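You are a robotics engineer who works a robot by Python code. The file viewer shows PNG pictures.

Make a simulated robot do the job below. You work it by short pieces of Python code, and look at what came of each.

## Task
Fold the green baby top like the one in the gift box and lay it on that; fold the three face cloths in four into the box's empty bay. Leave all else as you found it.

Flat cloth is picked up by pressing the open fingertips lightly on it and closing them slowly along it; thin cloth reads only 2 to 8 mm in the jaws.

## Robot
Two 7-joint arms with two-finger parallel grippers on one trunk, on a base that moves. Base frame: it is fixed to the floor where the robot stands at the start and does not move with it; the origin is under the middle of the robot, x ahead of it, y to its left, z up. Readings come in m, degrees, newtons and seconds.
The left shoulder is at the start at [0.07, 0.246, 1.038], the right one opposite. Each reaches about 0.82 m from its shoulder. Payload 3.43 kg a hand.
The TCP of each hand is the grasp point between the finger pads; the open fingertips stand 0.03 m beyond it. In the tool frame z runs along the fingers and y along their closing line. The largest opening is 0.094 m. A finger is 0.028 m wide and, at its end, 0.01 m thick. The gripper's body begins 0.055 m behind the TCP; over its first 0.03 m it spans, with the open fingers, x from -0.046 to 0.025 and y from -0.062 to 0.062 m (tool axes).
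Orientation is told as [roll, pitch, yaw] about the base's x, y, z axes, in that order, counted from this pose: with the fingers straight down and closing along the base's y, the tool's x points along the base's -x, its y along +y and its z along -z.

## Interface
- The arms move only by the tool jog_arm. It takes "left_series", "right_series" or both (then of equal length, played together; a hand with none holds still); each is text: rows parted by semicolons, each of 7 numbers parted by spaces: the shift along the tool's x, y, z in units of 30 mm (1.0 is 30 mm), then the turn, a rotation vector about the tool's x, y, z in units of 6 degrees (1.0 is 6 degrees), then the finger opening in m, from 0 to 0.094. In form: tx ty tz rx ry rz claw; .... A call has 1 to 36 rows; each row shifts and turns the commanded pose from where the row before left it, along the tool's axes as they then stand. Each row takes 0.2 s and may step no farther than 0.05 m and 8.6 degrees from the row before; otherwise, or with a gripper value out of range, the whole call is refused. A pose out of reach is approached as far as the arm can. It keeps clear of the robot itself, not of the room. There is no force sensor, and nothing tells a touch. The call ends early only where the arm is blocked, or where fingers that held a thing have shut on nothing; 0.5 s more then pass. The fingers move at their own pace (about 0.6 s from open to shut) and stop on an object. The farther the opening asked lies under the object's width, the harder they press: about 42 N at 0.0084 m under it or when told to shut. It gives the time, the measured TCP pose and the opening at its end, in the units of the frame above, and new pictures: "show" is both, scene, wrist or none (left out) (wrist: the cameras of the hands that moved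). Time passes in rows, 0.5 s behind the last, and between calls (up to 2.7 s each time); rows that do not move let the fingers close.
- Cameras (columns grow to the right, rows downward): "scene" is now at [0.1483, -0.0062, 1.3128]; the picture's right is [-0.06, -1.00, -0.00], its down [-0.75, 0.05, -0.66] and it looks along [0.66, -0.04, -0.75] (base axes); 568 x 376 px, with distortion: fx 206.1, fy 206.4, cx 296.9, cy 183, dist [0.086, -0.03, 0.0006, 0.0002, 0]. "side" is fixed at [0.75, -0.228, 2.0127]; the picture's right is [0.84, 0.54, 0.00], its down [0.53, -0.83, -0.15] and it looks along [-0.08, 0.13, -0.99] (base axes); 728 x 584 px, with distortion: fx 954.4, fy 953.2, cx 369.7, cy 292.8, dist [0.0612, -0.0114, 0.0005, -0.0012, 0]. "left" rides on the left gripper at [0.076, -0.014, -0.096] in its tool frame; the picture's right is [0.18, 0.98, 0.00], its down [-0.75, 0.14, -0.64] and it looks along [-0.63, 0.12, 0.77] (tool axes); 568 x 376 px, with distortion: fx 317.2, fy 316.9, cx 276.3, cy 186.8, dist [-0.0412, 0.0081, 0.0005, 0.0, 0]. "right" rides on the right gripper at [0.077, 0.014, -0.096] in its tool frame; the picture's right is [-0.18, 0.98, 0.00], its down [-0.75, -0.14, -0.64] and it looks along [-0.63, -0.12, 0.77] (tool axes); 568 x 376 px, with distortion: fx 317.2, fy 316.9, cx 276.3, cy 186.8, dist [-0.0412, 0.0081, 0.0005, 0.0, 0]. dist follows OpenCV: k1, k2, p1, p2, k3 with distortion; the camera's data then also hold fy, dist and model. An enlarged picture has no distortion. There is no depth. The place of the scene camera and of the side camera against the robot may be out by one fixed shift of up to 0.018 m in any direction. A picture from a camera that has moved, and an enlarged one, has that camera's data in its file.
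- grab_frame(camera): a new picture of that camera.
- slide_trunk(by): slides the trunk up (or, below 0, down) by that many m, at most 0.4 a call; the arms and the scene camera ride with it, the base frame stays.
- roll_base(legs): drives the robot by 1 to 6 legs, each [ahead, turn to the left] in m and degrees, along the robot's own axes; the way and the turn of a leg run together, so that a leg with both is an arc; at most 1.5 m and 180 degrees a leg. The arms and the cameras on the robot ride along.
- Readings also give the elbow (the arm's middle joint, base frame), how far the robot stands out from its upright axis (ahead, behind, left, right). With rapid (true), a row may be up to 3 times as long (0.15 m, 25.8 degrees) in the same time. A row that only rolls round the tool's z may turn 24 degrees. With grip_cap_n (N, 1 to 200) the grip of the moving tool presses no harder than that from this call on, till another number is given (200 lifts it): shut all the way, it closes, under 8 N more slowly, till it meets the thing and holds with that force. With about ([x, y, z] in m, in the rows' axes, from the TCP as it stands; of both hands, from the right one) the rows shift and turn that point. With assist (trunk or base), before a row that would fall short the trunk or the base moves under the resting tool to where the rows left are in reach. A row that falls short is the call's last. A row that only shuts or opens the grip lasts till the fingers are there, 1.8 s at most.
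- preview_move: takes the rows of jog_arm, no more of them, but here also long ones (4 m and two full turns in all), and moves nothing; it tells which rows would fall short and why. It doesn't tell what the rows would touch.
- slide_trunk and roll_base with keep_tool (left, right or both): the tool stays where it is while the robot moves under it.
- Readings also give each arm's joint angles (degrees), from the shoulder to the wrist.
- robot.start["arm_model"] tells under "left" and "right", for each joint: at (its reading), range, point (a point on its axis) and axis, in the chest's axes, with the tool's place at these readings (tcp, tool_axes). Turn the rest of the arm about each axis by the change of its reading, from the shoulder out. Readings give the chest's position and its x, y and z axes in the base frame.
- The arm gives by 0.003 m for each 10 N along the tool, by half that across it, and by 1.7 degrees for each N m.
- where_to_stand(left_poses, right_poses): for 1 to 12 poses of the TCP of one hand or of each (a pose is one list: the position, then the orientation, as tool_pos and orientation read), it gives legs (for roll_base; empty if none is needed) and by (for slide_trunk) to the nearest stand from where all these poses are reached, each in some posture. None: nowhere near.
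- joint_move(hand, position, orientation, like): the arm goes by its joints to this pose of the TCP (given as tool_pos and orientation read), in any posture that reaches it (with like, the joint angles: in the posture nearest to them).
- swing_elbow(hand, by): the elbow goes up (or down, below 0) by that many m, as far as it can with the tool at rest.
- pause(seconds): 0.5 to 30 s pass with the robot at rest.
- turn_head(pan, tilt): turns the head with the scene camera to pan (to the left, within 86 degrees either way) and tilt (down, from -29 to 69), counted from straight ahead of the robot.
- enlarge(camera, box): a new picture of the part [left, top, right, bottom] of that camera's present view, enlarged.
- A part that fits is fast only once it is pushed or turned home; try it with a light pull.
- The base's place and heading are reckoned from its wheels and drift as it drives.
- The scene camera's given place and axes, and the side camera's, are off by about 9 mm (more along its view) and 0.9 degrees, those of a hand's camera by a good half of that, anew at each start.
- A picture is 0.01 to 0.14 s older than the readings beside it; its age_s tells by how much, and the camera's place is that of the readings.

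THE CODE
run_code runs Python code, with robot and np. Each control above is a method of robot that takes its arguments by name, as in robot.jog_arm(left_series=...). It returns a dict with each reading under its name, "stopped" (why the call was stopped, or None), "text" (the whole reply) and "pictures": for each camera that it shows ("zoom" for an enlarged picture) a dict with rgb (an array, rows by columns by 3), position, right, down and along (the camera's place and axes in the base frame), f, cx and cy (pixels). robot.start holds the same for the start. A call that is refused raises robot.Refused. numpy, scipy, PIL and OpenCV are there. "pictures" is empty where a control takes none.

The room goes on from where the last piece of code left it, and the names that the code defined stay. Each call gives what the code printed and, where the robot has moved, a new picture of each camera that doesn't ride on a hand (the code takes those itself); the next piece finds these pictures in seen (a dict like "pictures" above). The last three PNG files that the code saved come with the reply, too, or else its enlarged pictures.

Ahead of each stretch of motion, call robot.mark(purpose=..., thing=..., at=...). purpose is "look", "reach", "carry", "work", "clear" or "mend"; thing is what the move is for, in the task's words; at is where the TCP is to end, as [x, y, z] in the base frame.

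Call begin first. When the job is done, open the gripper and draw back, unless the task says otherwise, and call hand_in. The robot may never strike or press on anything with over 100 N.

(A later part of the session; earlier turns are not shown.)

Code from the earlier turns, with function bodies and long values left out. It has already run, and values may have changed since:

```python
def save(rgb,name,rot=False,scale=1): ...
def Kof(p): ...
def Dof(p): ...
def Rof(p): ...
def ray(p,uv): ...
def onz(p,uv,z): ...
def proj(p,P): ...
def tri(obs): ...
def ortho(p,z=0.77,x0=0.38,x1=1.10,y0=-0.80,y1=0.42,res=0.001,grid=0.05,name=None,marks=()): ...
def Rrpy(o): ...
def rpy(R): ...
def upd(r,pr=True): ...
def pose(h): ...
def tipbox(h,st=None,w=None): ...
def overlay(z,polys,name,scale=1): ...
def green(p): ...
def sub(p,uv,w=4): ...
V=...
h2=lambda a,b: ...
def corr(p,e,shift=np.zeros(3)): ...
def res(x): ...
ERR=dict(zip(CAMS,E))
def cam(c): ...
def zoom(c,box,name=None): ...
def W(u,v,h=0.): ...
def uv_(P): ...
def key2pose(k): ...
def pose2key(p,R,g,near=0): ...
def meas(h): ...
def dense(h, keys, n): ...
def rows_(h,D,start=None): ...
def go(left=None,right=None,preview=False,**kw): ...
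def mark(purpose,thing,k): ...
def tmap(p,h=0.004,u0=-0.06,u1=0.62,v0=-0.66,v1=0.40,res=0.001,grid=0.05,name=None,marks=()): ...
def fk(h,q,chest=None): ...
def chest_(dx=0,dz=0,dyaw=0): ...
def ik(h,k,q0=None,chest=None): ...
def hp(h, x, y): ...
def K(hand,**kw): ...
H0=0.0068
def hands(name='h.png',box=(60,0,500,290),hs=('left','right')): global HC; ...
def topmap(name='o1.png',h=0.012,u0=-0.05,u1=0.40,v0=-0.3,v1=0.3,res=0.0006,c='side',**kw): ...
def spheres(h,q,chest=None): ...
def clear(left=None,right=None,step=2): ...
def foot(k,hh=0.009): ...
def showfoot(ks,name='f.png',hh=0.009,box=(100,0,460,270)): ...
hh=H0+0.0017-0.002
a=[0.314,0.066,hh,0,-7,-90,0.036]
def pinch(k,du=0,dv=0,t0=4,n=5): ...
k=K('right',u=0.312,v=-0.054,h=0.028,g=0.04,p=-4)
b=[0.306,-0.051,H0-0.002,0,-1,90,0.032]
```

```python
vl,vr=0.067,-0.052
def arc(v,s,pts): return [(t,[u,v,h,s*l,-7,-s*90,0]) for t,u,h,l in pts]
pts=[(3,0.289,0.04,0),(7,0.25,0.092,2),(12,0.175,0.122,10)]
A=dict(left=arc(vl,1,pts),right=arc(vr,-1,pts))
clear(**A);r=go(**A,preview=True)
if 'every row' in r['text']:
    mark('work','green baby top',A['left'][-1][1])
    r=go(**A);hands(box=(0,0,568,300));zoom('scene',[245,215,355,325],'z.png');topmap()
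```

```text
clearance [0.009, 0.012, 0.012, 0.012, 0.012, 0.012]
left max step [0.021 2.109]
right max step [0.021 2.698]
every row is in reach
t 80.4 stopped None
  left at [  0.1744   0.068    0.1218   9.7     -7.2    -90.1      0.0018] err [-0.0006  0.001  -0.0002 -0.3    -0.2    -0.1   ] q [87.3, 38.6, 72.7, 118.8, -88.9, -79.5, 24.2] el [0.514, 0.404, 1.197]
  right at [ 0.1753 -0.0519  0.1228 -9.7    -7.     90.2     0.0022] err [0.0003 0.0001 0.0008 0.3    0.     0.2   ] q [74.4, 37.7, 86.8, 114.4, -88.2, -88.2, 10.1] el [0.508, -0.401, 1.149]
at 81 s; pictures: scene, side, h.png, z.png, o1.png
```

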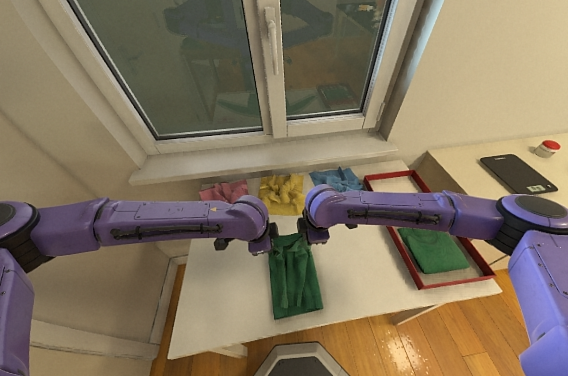

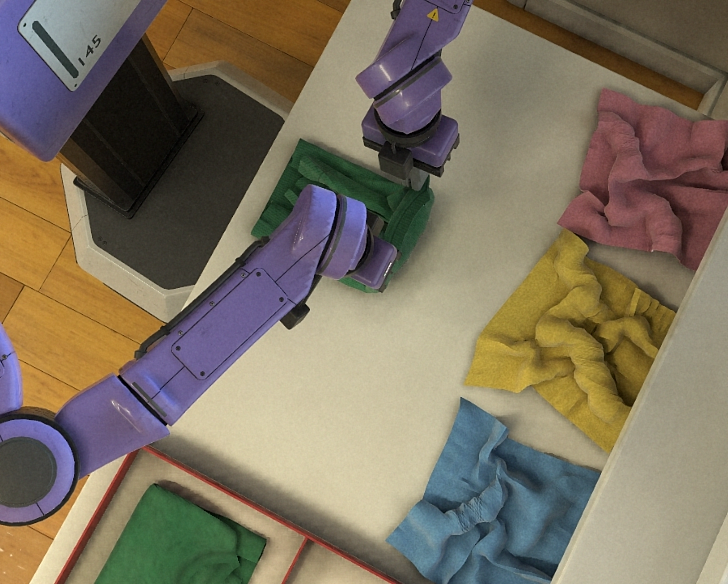

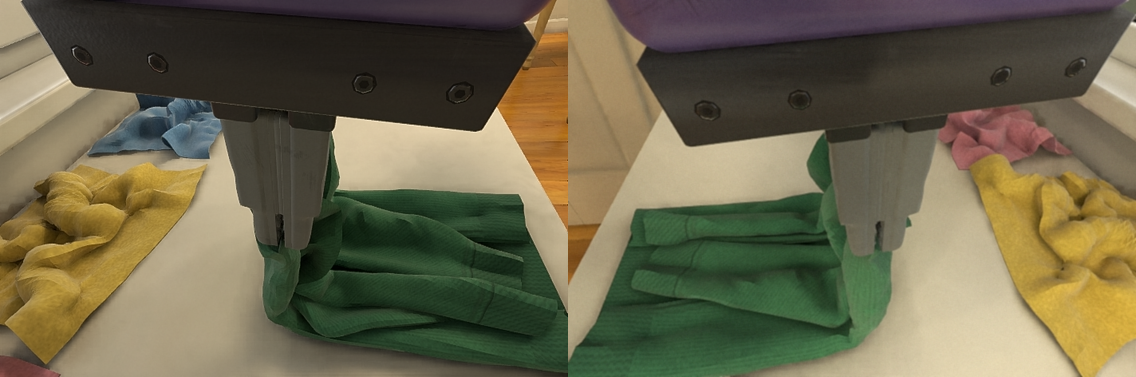

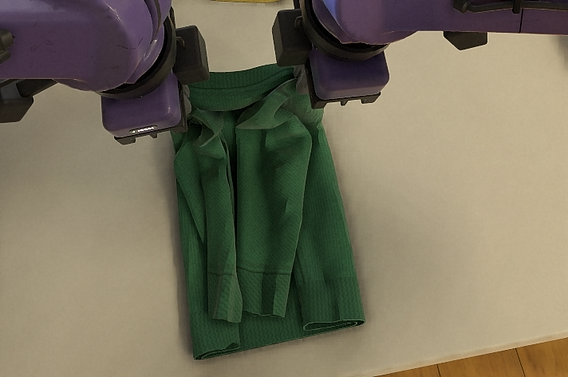

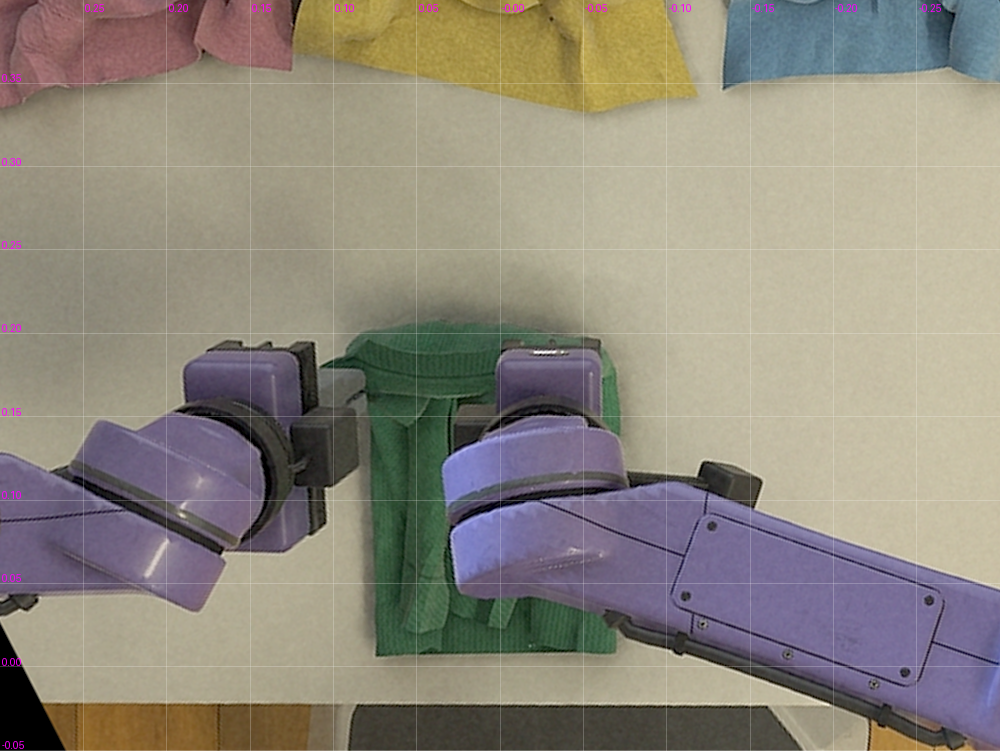

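```python
pts=[(4,0.125,0.11,21),(8,0.083,0.075,33),(12,0.068,0.043,40)]
A=dict(left=arc(vl,1,pts),right=arc(vr,-1,pts))
clear(**A);r=go(**A,preview=True)
for h in A: print(ik(h,A[h][-1][1]))
if 'every row' in r['text']:
    mark('work','green baby top',A['left'][-1][1])
    r=go(**A);hands(box=(0,0,568,300));zoom('scene',[245,215,355,325],'z.png');topmap(h=0.03,u1=0.3,v0=-0.2,v1=0.2,res=0.0005)
```

```text
clearance [0.012, 0.011, 0.009, 0.008, 0.007, 0.006]
left max step [0.017 3.356]
right max step [0.017 3.356]
every row is in reach
(array([  60.2498,   28.5727,   59.2379,  129.5262, -139.0845, -115.1129,
         74.0325]), np.float64(0.003293978160002635))
(array([  52.7517,   40.8674,   66.6078,  132.1744, -155.6959,  -97.3109,
         47.4798]), np.float64(0.0033731473938112305))
t 84.0 stopped None
  left at [  0.0675   0.068    0.0427  39.9     -7.1    -90.1      0.0018] err [-0.0005  0.001  -0.0003 -0.1    -0.1    -0.1   ] q [68.8, 23.5, 52.2, 129.6, -134.4, -113.6, 81.6] el [0.52, 0.339, 1.102]
  right at [  0.068   -0.0511   0.044  -40.      -7.2     90.1      0.0021] err [ 0.      0.0009  0.001  -0.     -0.2     0.1   ] q [54.3, 40.3, 65.3, 132.2, -155.3, -97.3, 48.7] el [0.456, -0.414, 1.069]
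at 85 s; pictures: scene, side, h.png, z.png, o1.png
```

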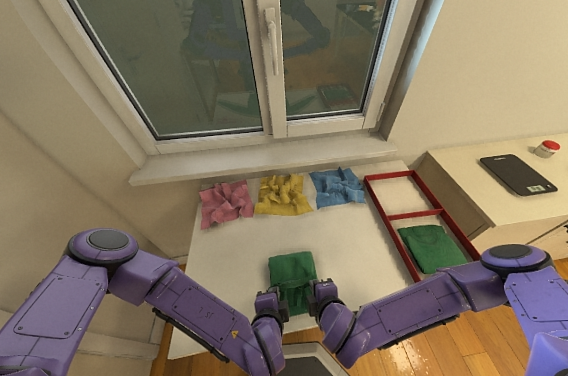

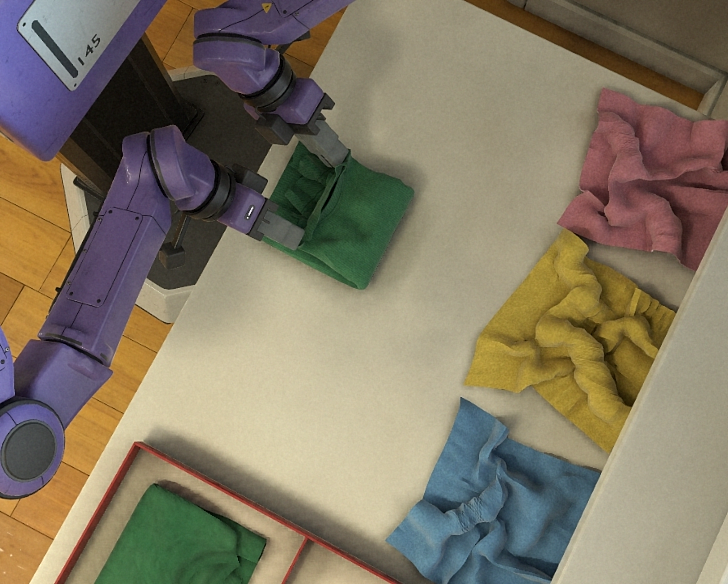

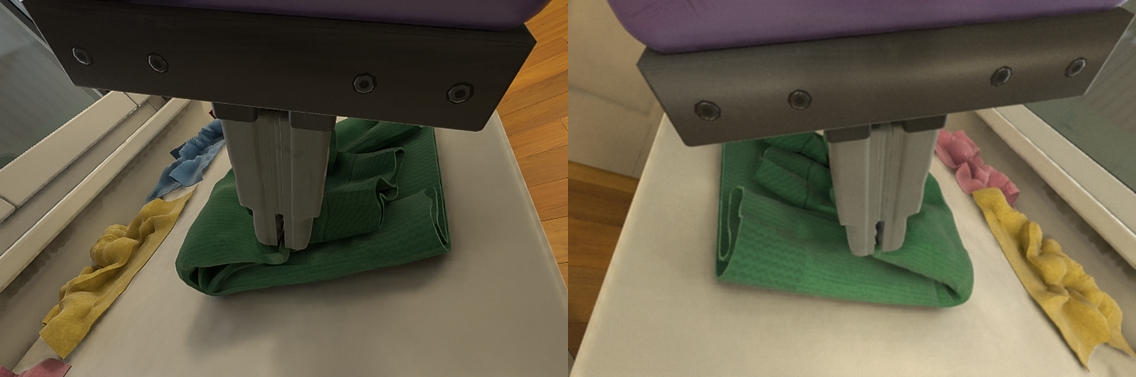

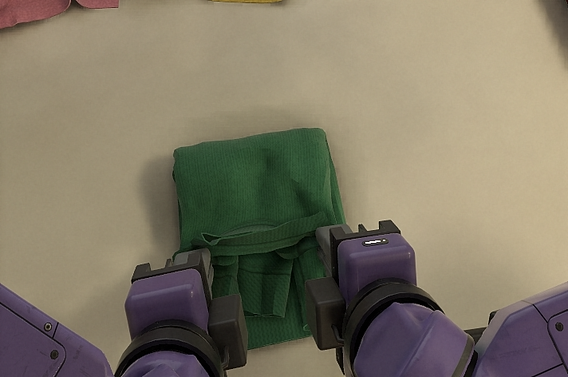

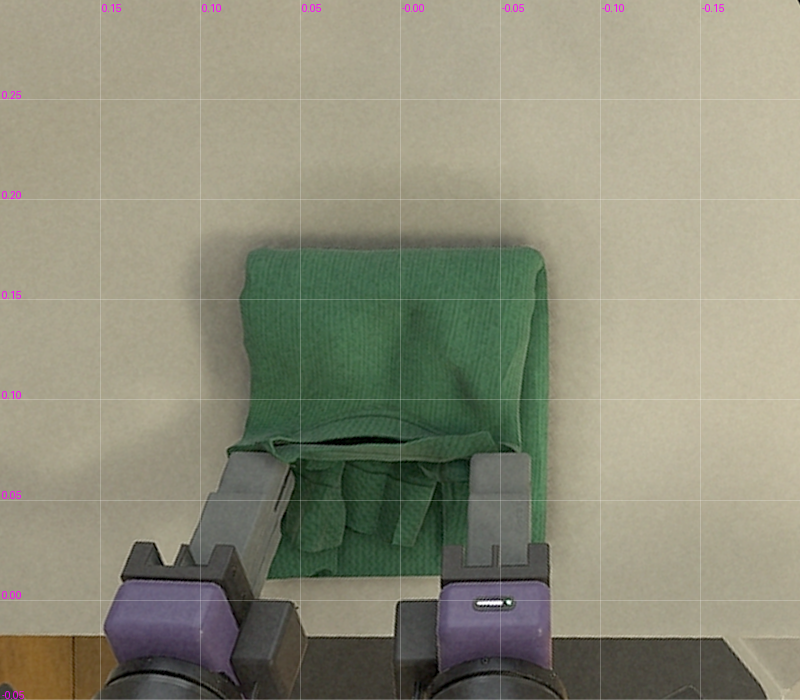

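```python
mark('work','green baby top',K('left',u=0.066,v=0.064,h=0.036))
r=go(left=[(3,K('left',u=0.066,v=0.064,h=0.037))],right=[(3,K('right',u=0.066,v=-0.058,h=0.036))])
mark('clear','green baby top',K('left',u=0.05,h=0.07))
def rel(h,s): return [(1,K(h,g=0.016,dh=0.001)),(2,K(h,g=0.022,du=-0.004,dh=0.003)),(5,K(h,g=0.022,u=0.045,h=0.062,r=s*34))]
r=go(left=rel('left',1),right=rel('right',-1))
hands(box=(0,0,568,300));zoom('scene',[245,215,355,325],'z.png');topmap(h=0.03,u1=0.3,v0=-0.2,v1=0.2,res=0.0005);
```

```text
t 85.9 stopped None
  left at [  0.0655   0.0649   0.0367  39.9     -7.1    -90.1      0.0018] err [-0.0005  0.0009 -0.0003 -0.1    -0.1    -0.1   ] q [68.0, 22.5, 52.0, 128.4, -134.7, -113.5, 81.9] el [0.52, 0.335, 1.098]
  right at [  0.0663  -0.0574   0.037  -40.      -7.2     90.1      0.0021] err [ 0.0003  0.0006  0.001  -0.     -0.2     0.1   ] q [54.4, 41.2, 63.9, 131.7, -157.1, -95.7, 48.8] el [0.454, -0.418, 1.07]
t 87.6 stopped None
  left at [  0.0445   0.065    0.0618  34.      -7.     -90.       0.022 ] err [-0.0005  0.001  -0.0002 -0.     -0.      0.    ] q [70.3, 24.6, 55.4, 134.8, -127.3, -113.5, 80.0] el [0.523, 0.344, 1.11]
  right at [  0.0452  -0.0575   0.0626 -34.2     -7.      90.1      0.0216] err [ 0.0002  0.0005  0.0006 -0.2    -0.      0.1   ] q [56.3, 43.4, 66.5, 138.5, -146.7, -98.9, 46.7] el [0.454, -0.427, 1.081]
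at 88 s; pictures: scene, side, h.png, z.png, o1.png
```

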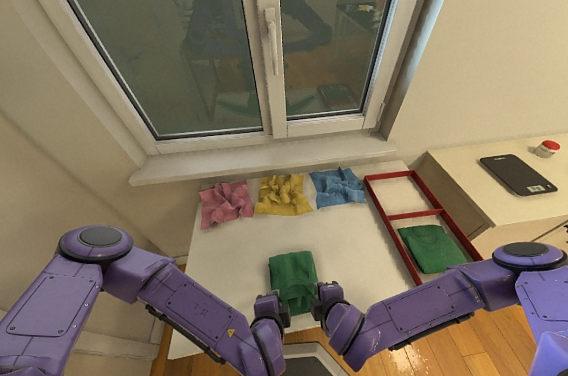

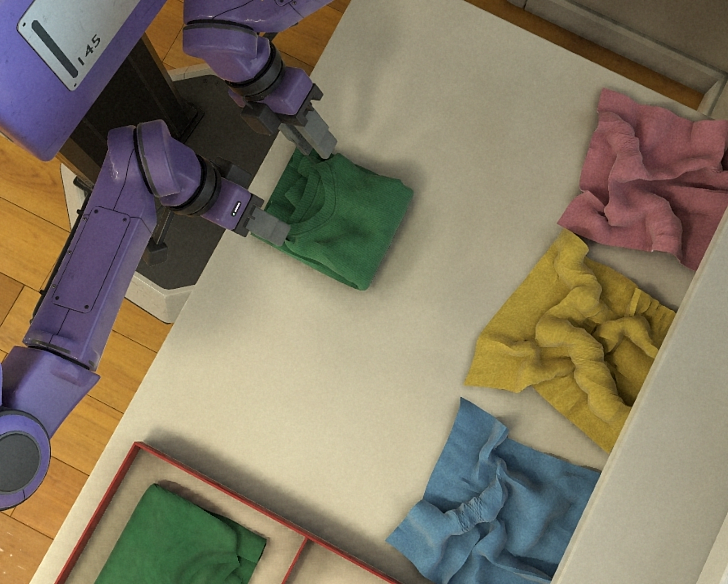

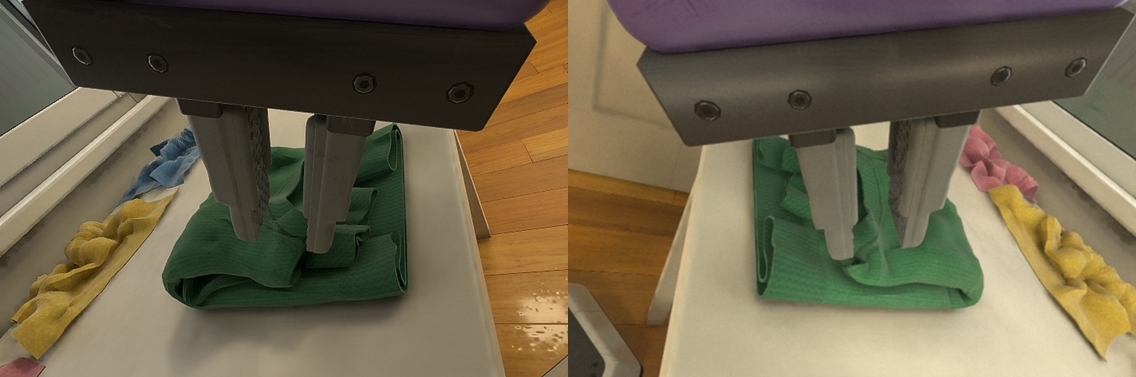

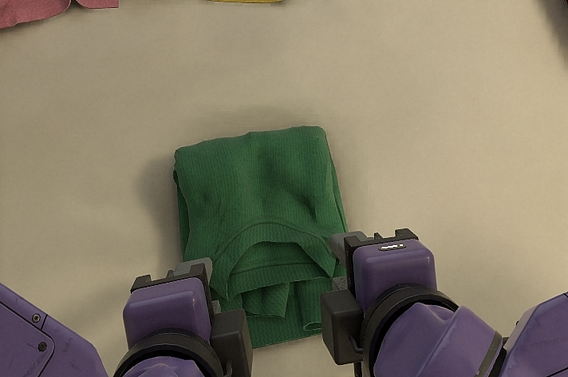

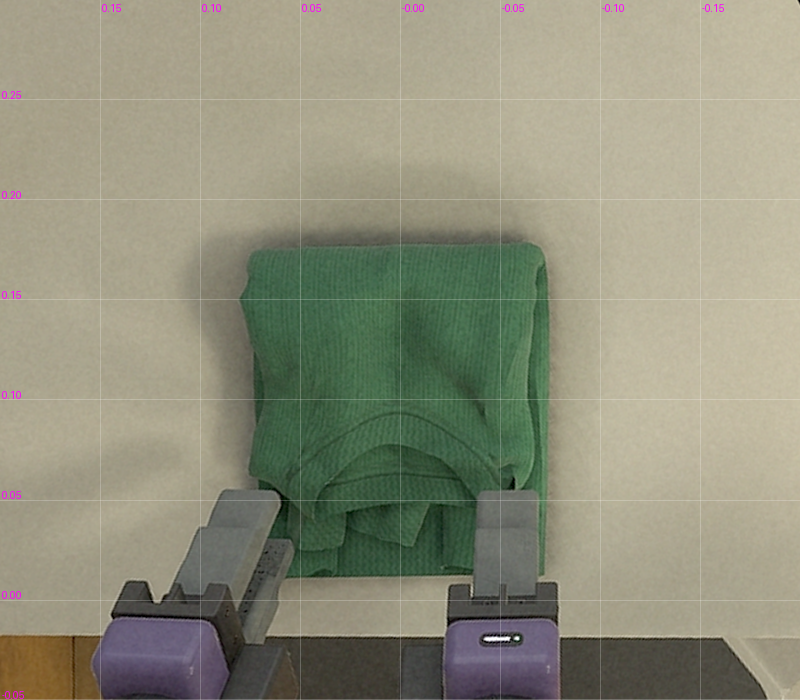

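```python
kr=[0.157,0.003,0.06,0,0,90,0.058];kl=[0.17,0.24,0.12,0,0,-60,0.04]
A=dict(left=[(4,[0.07,0.11,0.095,22,-7,-85,0.03]),(11,kl)],right=[(4,[0.075,-0.05,0.085,-23,-5,90,0.04]),(11,kr)])
clear(**A);r=go(**A,preview=True)
if 'every row' in r['text']:
    mark('reach','green baby top',kr)
    r=go(**A);showfoot({'right':np.array(kr)},hh=0.02,box=(40,0,520,290));zoom('scene',[245,215,355,325],'z.png')
Zm=zoom('scene',[370,200,500,300]);tmap(Zm,h=0.035,u0=-0.03,u1=0.3,v0=-0.66,v1=-0.33,res=0.0005,name='o2.png');
```

```text
clearance [0.024, 0.045, 0.067, 0.094, 0.118, 0.124]
left max step [0.031 6.029]
right max step [0.02  4.292]
every row is in reach
t 90.5 stopped None
  left at [  0.1691   0.241    0.1193  -0.1     -0.2    -60.       0.04  ] err [-0.0009  0.001  -0.0007 -0.1    -0.2     0.    ] q [93.2, 65.0, 66.2, 123.1, -75.9, -85.0, 29.8] el [0.418, 0.496, 1.214]
  right at [ 0.1574  0.0033  0.0605  0.1    -0.1    90.      0.0578] err [ 0.0004  0.0003  0.0005  0.1    -0.1    -0.    ] q [68.3, 20.0, 85.0, 97.3, -82.7, -96.6, 13.7] el [0.531, -0.319, 1.111]
at 90 s; pictures: scene, side, f.png, z.png, o2.png
```

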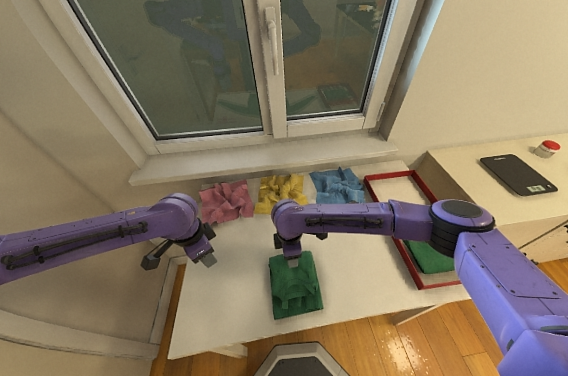

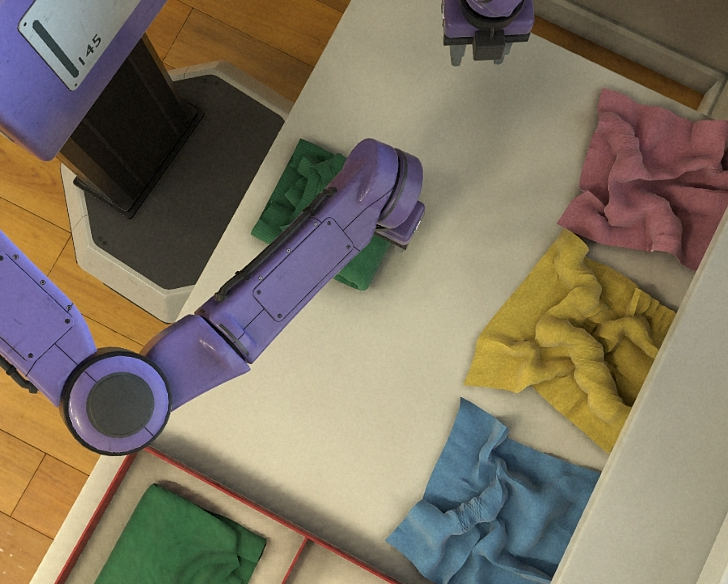

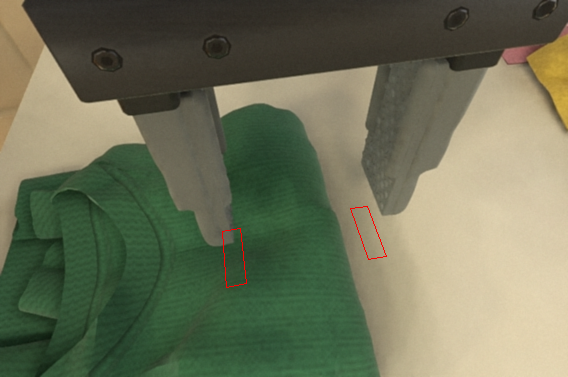

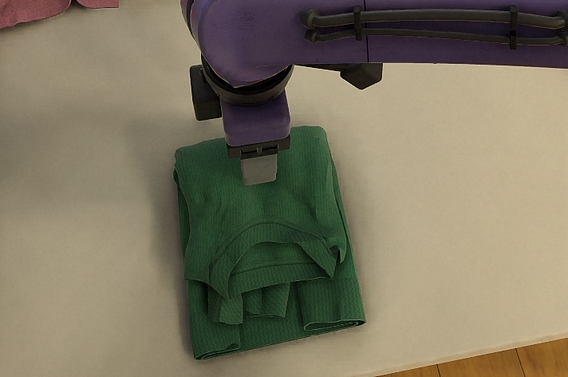

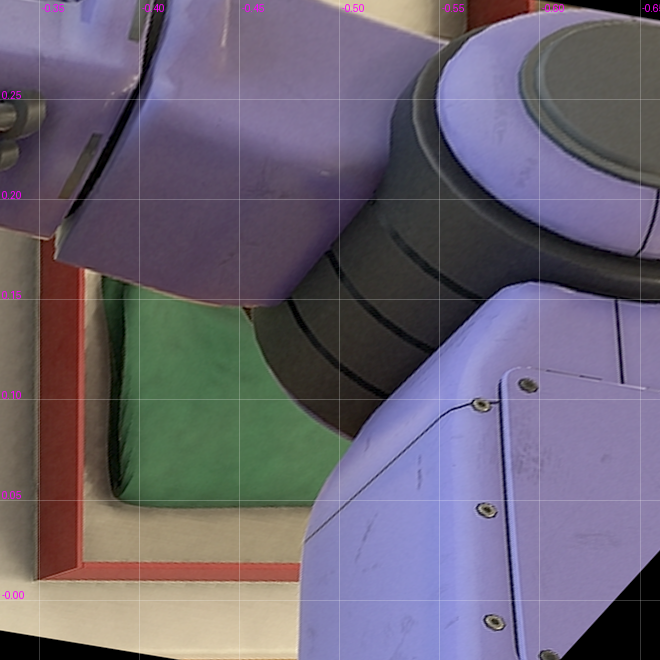

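```python
mark('reach','green baby top',K('right',h=0.013))
r=go(right=[(7,K('right',h=0.012,u=0.158,g=0.056))])
hands(box=(40,0,520,290),hs=('right',))
tmap(corr(V['Zm'][1],ERR['scene']),h=0.025,u0=-0.03,u1=0.3,v0=-0.66,v1=-0.33,res=0.0005,name='o2.png');
```

```text
t 92.2 stopped None
  right at [ 0.1585  0.0035  0.0149  0.1    -0.1    89.9     0.0578] err [ 0.0005  0.0005  0.0029  0.1    -0.1    -0.1   ] q [63.3, 18.2, 83.8, 91.5, -88.9, -91.8, 9.5] el [0.523, -0.31, 1.088]
at 92 s; pictures: scene, side, h.png, o2.png
```

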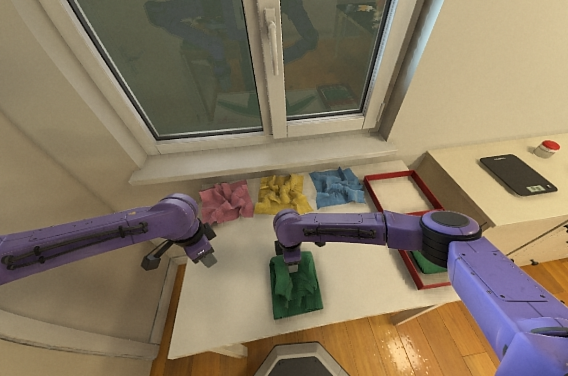

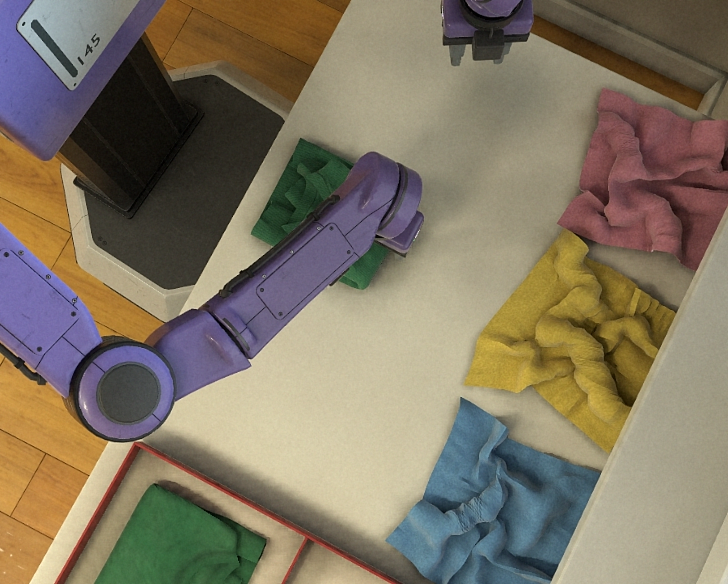

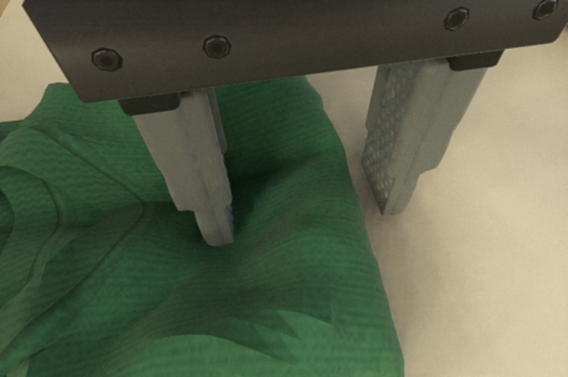

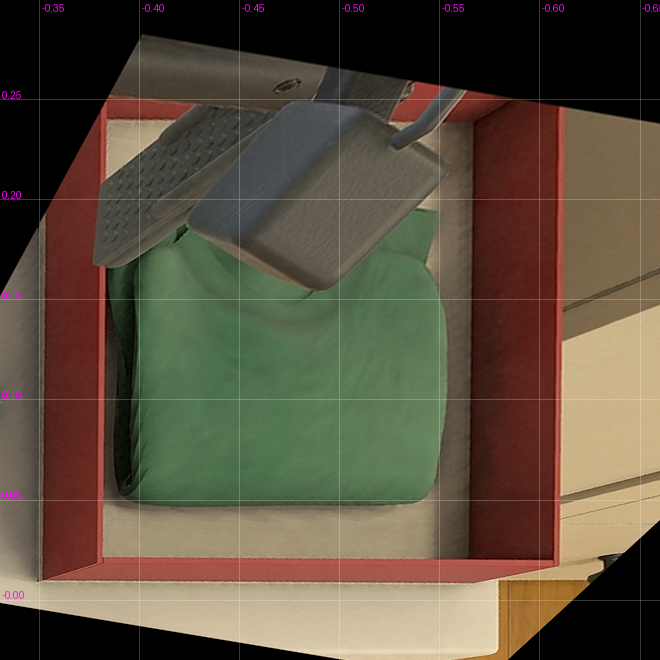

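```python
mark('reach','green baby top',K('right',du=-0.021))
r=go(right=[(9,K('right',du=-0.019,g=0.014)),(12,K('right',du=-0.021,g=0.0))])
hands(box=(40,0,520,290),hs=('right',));zoom('scene',[245,215,355,325],'z.png');zoom('side',[230,110,440,310],'z2.png');
```

```text
t 100.1 stopped None
  right at [ 0.1389  0.0034  0.015  -0.4     0.3    90.1     0.0083] err [ 0.0019  0.0004  0.003  -0.4     0.3     0.1   ] q [63.9, 19.3, 81.7, 95.9, -90.0, -91.8, 13.3] el [0.523, -0.315, 1.09]
at 101 s; pictures: scene, side, h.png, z.png, z2.png
```

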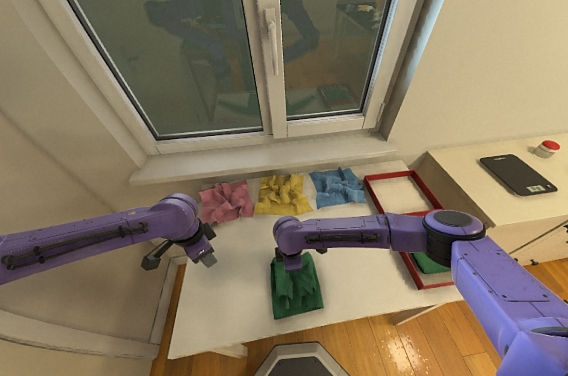

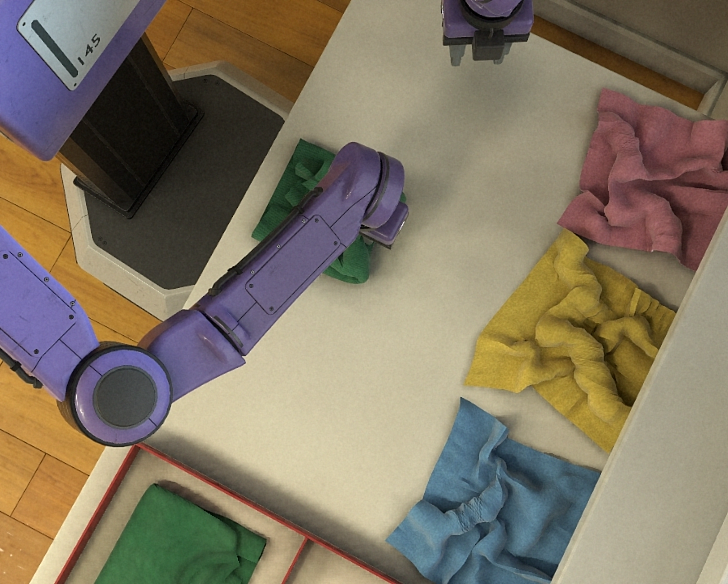

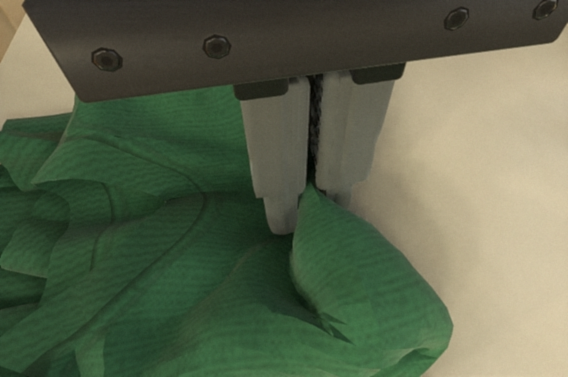

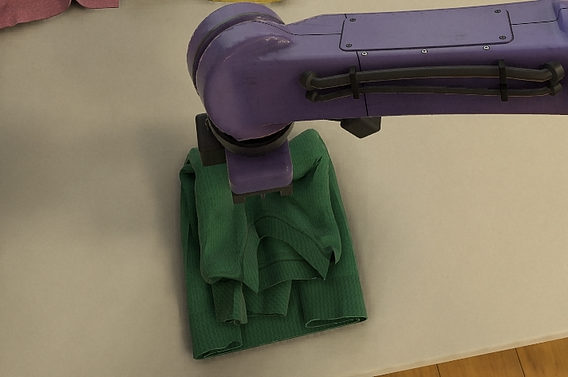

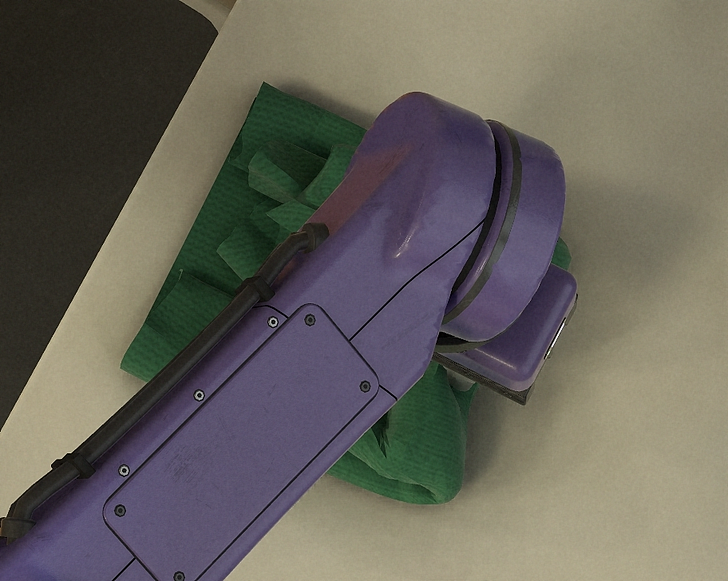

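```python
k=[0.13,-0.06,0.205,0,0,62,0]
mark('carry','green baby top',k)
r=go(right=[(4,[0.128,0.003,0.06,0,0,90,0]),(9,[0.118,-0.005,0.15,0,0,86,0]),(14,k)])
hands(box=(0,0,568,300),hs=('right',));zoom('scene',[245,200,375,325],'z.png');zoom('left',[60,0,500,290],'z2.png');
```

```text
t 104.0 stopped None
  right at [ 0.131  -0.0597  0.2051 -0.1     0.1    62.      0.0075] err [ 0.001   0.0003  0.0001 -0.1     0.1     0.    ] q [87.6, 35.6, 87.7, 118.1, -59.8, -106.4, 48.7] el [0.523, -0.392, 1.206]
at 104 s; pictures: scene, side, h.png, z.png, z2.png
```

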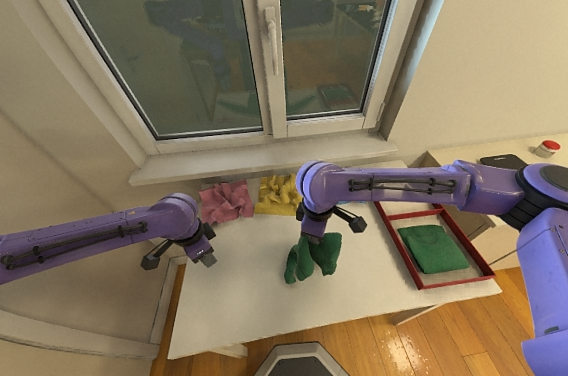

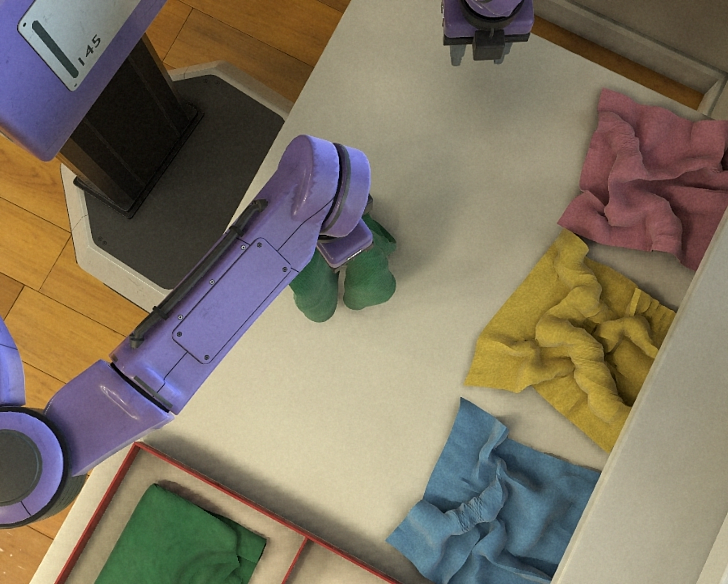

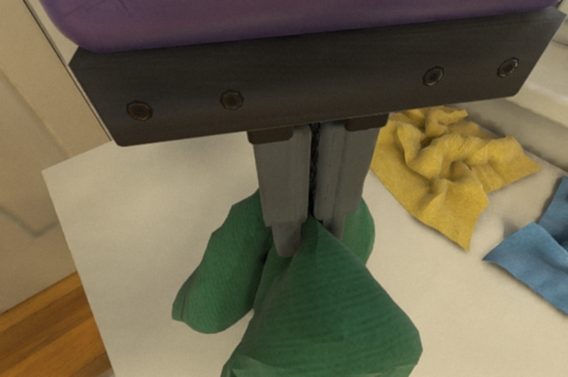

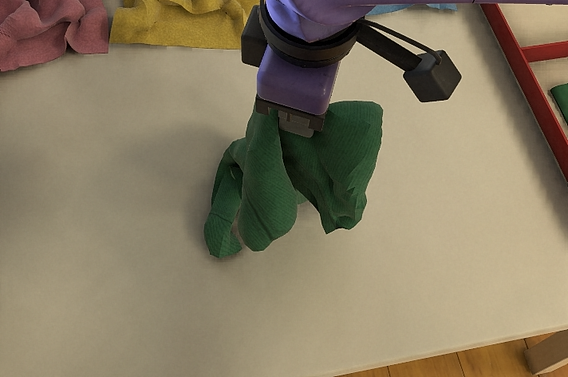

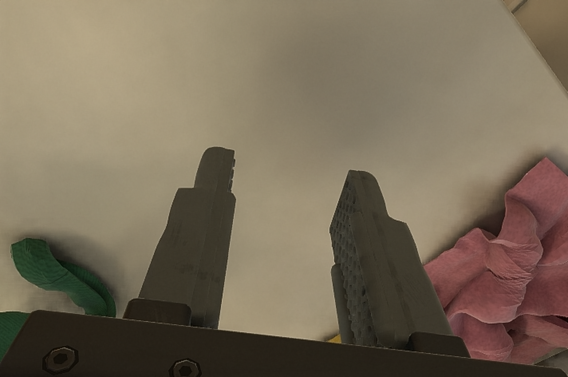

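```python
zoom('scene',[270,220,360,295],'z.png');zoom('side',[270,170,430,340],'z2.png');
save(cam('right')['rgb'],'z3.png',rot=True,scale=2)
```

```text
at 107 s; pictures: z.png, z2.png, z3.png
```

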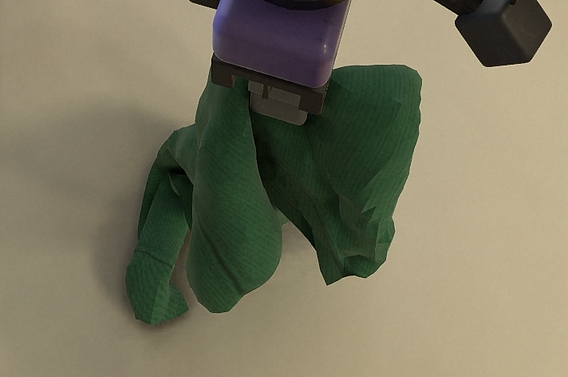

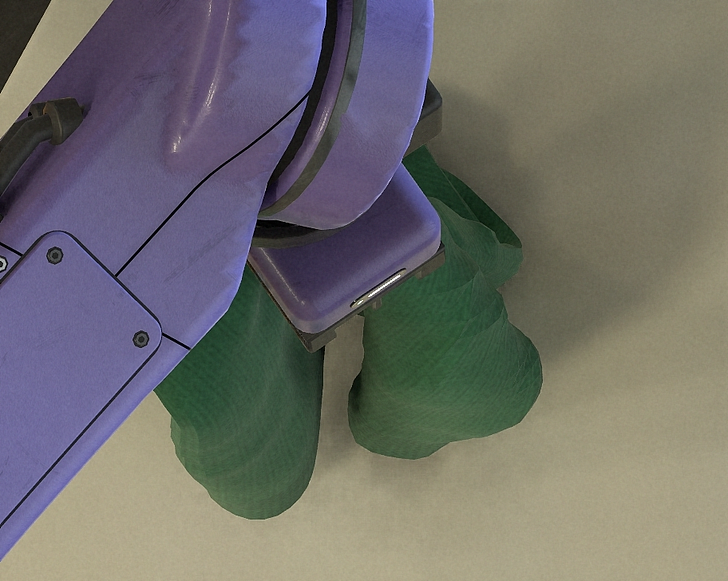

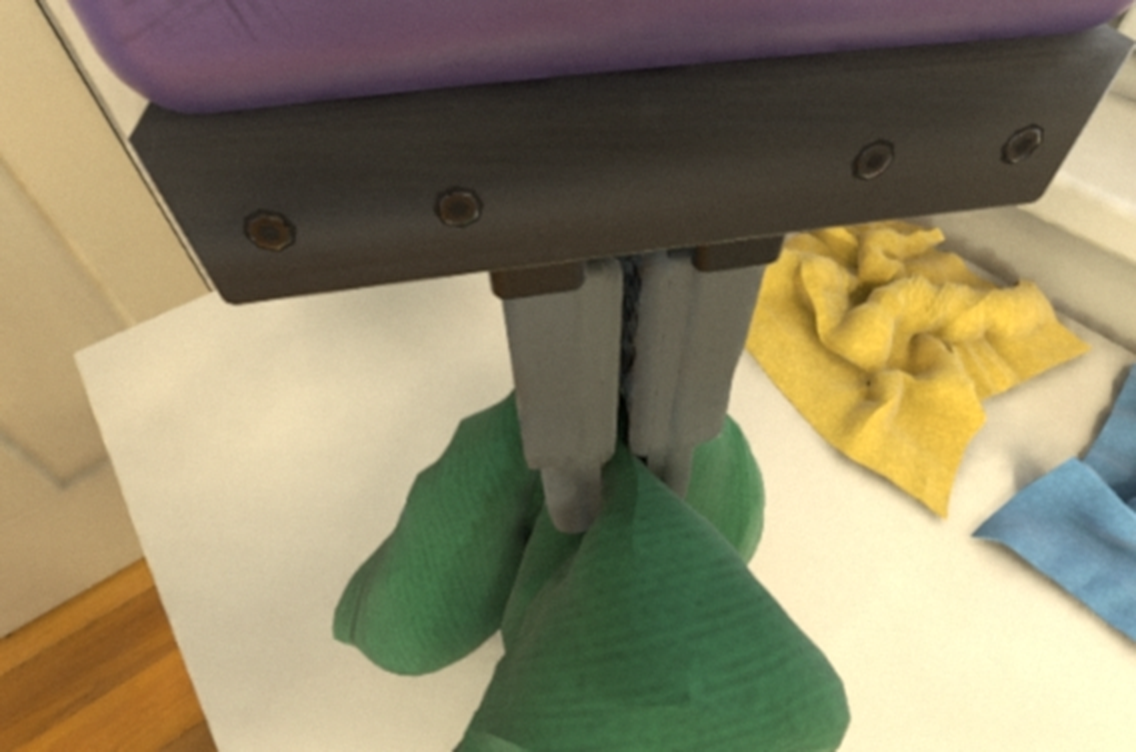

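```python
A=dict(right=[(6,[0.17,-0.11,0.27,0,0,25,0]),(20,[0.28,-0.2,0.28,0,0,-80,0]),(26,[0.21,-0.2,0.16,0,0,-84,0]),(32,[0.10,-0.2,0.06,4,0,-84,0]),(36,[0.06,-0.2,0.032,8,0,-84,0])])
r=go(**A,preview=True)
q=None
for t,k in A['right']:
    q,e=ik('right',k,q);print(np.round(q),round(e,2))
```

```text
right max step [0.03  9.644]
every row is in reach
[ 100.   42.   85.  113.  -48. -108.   75.] 0.0
[ 112.   38.   68.   87.  -42. -100.  150.] 0.0
[104.  47.  62. 105. -61. -83. 158.] 0.0
[ 75.  62.  74. 125. -95. -81. 171.] 0.04
[  33.   67.  107.  131. -111.  -87.  171.] 0.02
at 107 s; pictures: scene, side
```

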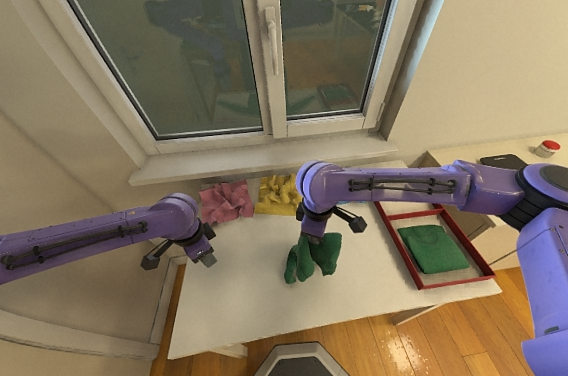

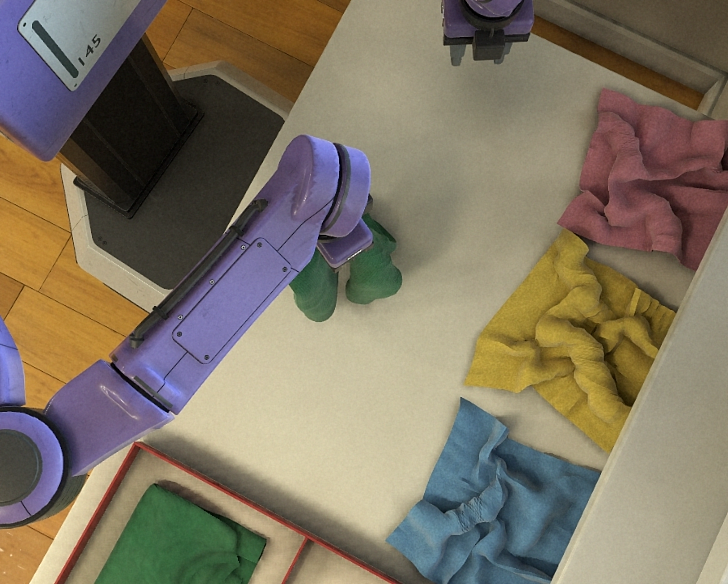

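```python
k=[0.275,-0.075,0.30,0,0,-68,0]
A=dict(right=[(6,[0.16,-0.065,0.28,0,0,28,0]),(21,k)])
r=go(**A,preview=True)
if 'every row' in r['text']:
    mark('mend','green baby top',k)
    r=go(**A)
    zoom('scene',[265,160,375,270],'z.png');zoom('side',[350,210,540,400],'z2.png');save(cam('right')['rgb'],'z3.png',rot=True,scale=1.5)
```

```text
right max step [0.017 8.191]
every row is in reach
t 111.9 stopped None
  right at [  0.2762  -0.0753   0.3002  -0.1      0.     -67.8      0.0072] err [ 0.0012 -0.0003  0.0002 -0.1     0.      0.2   ] q [114.2, 20.8, 68.4, 82.4, -35.8, -98.0, 147.5] el [0.531, -0.324, 1.323]
at 112 s; pictures: scene, side, z.png, z2.png, z3.png
```

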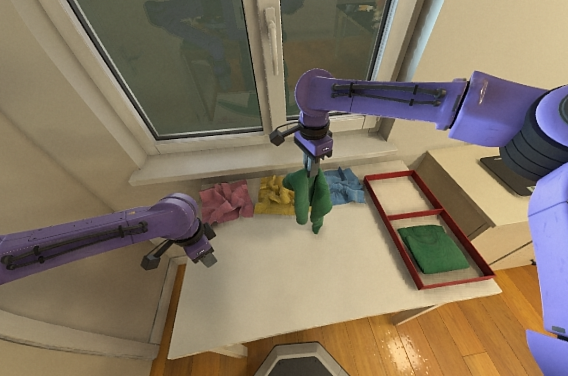

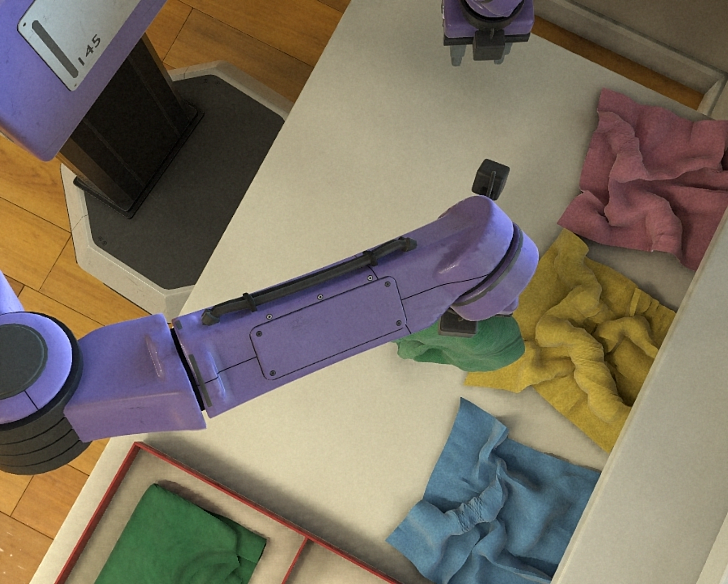

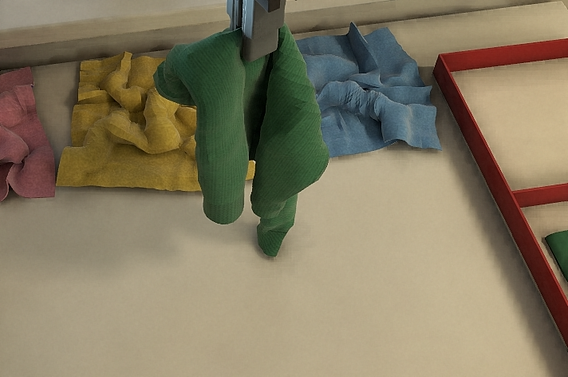

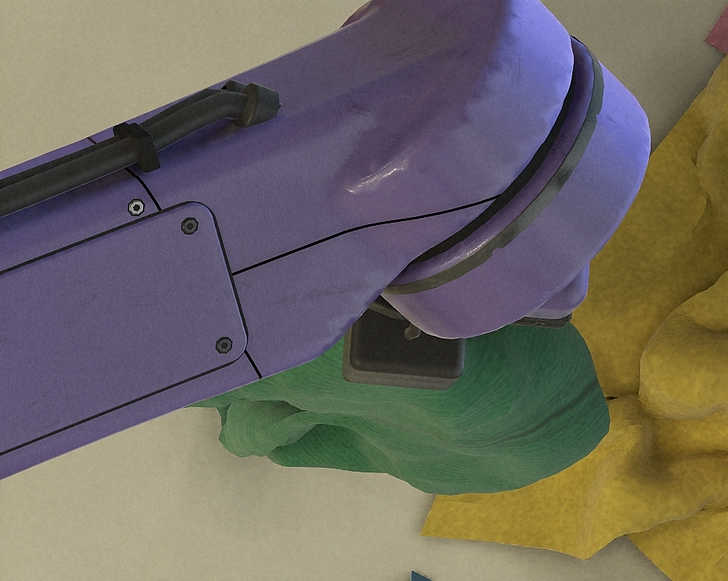

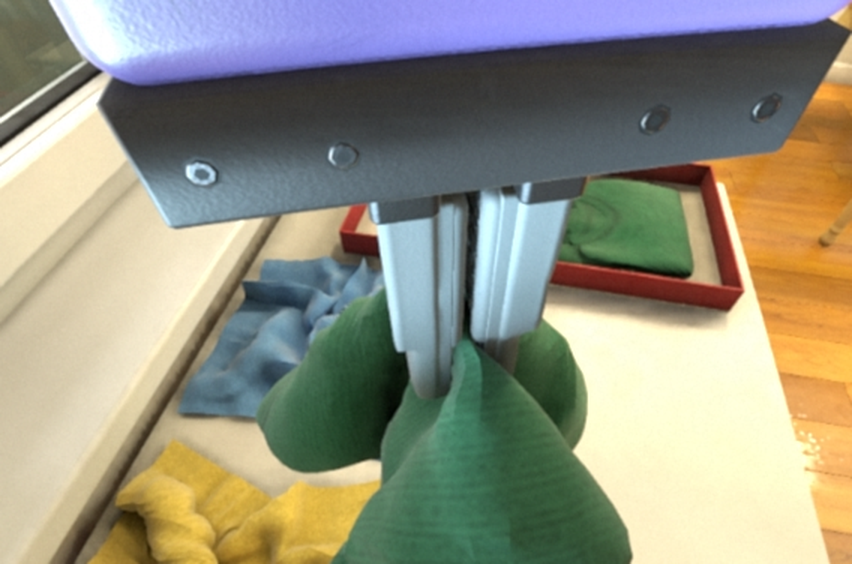

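```python
k=[0.065,-0.135,0.034,0,0,-68,0]
A=dict(right=[(6,[0.235,-0.09,0.19,0,0,-68,0]),(12,[0.15,-0.115,0.09,0,0,-68,0]),(18,k)])
r=go(**A,preview=True)
if 'every row' in r['text']:
    mark('mend','green baby top',k)
    r=go(**A)
    r=go(right=[(2,K('right',g=0.035,dh=0.002)),(8,K('right',g=0.04,u=0.05,v=-0.19,h=0.10,y=-45)),(13,[0.07,-0.26,0.13,0,0,-15,0.04])])
    topmap(u0=-0.05,u1=0.42,v0=-0.33,v1=0.15,res=0.0006);zoom('scene',[275,205,395,325],'z.png')
```

```text
right max step [0.024 0.   ]
every row is in reach
t 117.1 stopped None
  right at [  0.066   -0.1356   0.0344   0.      -0.1    -67.9      0.0072] err [ 0.001  -0.0006  0.0004  0.     -0.1     0.1   ] q [94.7, 39.9, 47.4, 123.9, -93.7, -65.5, 169.3] el [0.507, -0.416, 1.217]
t 120.5 stopped None
  right at [  0.0706  -0.2608   0.1296   0.1      0.     -15.       0.0382] err [ 0.0006 -0.0008 -0.0004  0.1     0.      0.    ] q [116.3, 74.0, 41.8, 133.5, -77.6, -81.2, 91.1] el [0.369, -0.52, 1.241]
at 120 s; pictures: scene, side, o1.png, z.png
```

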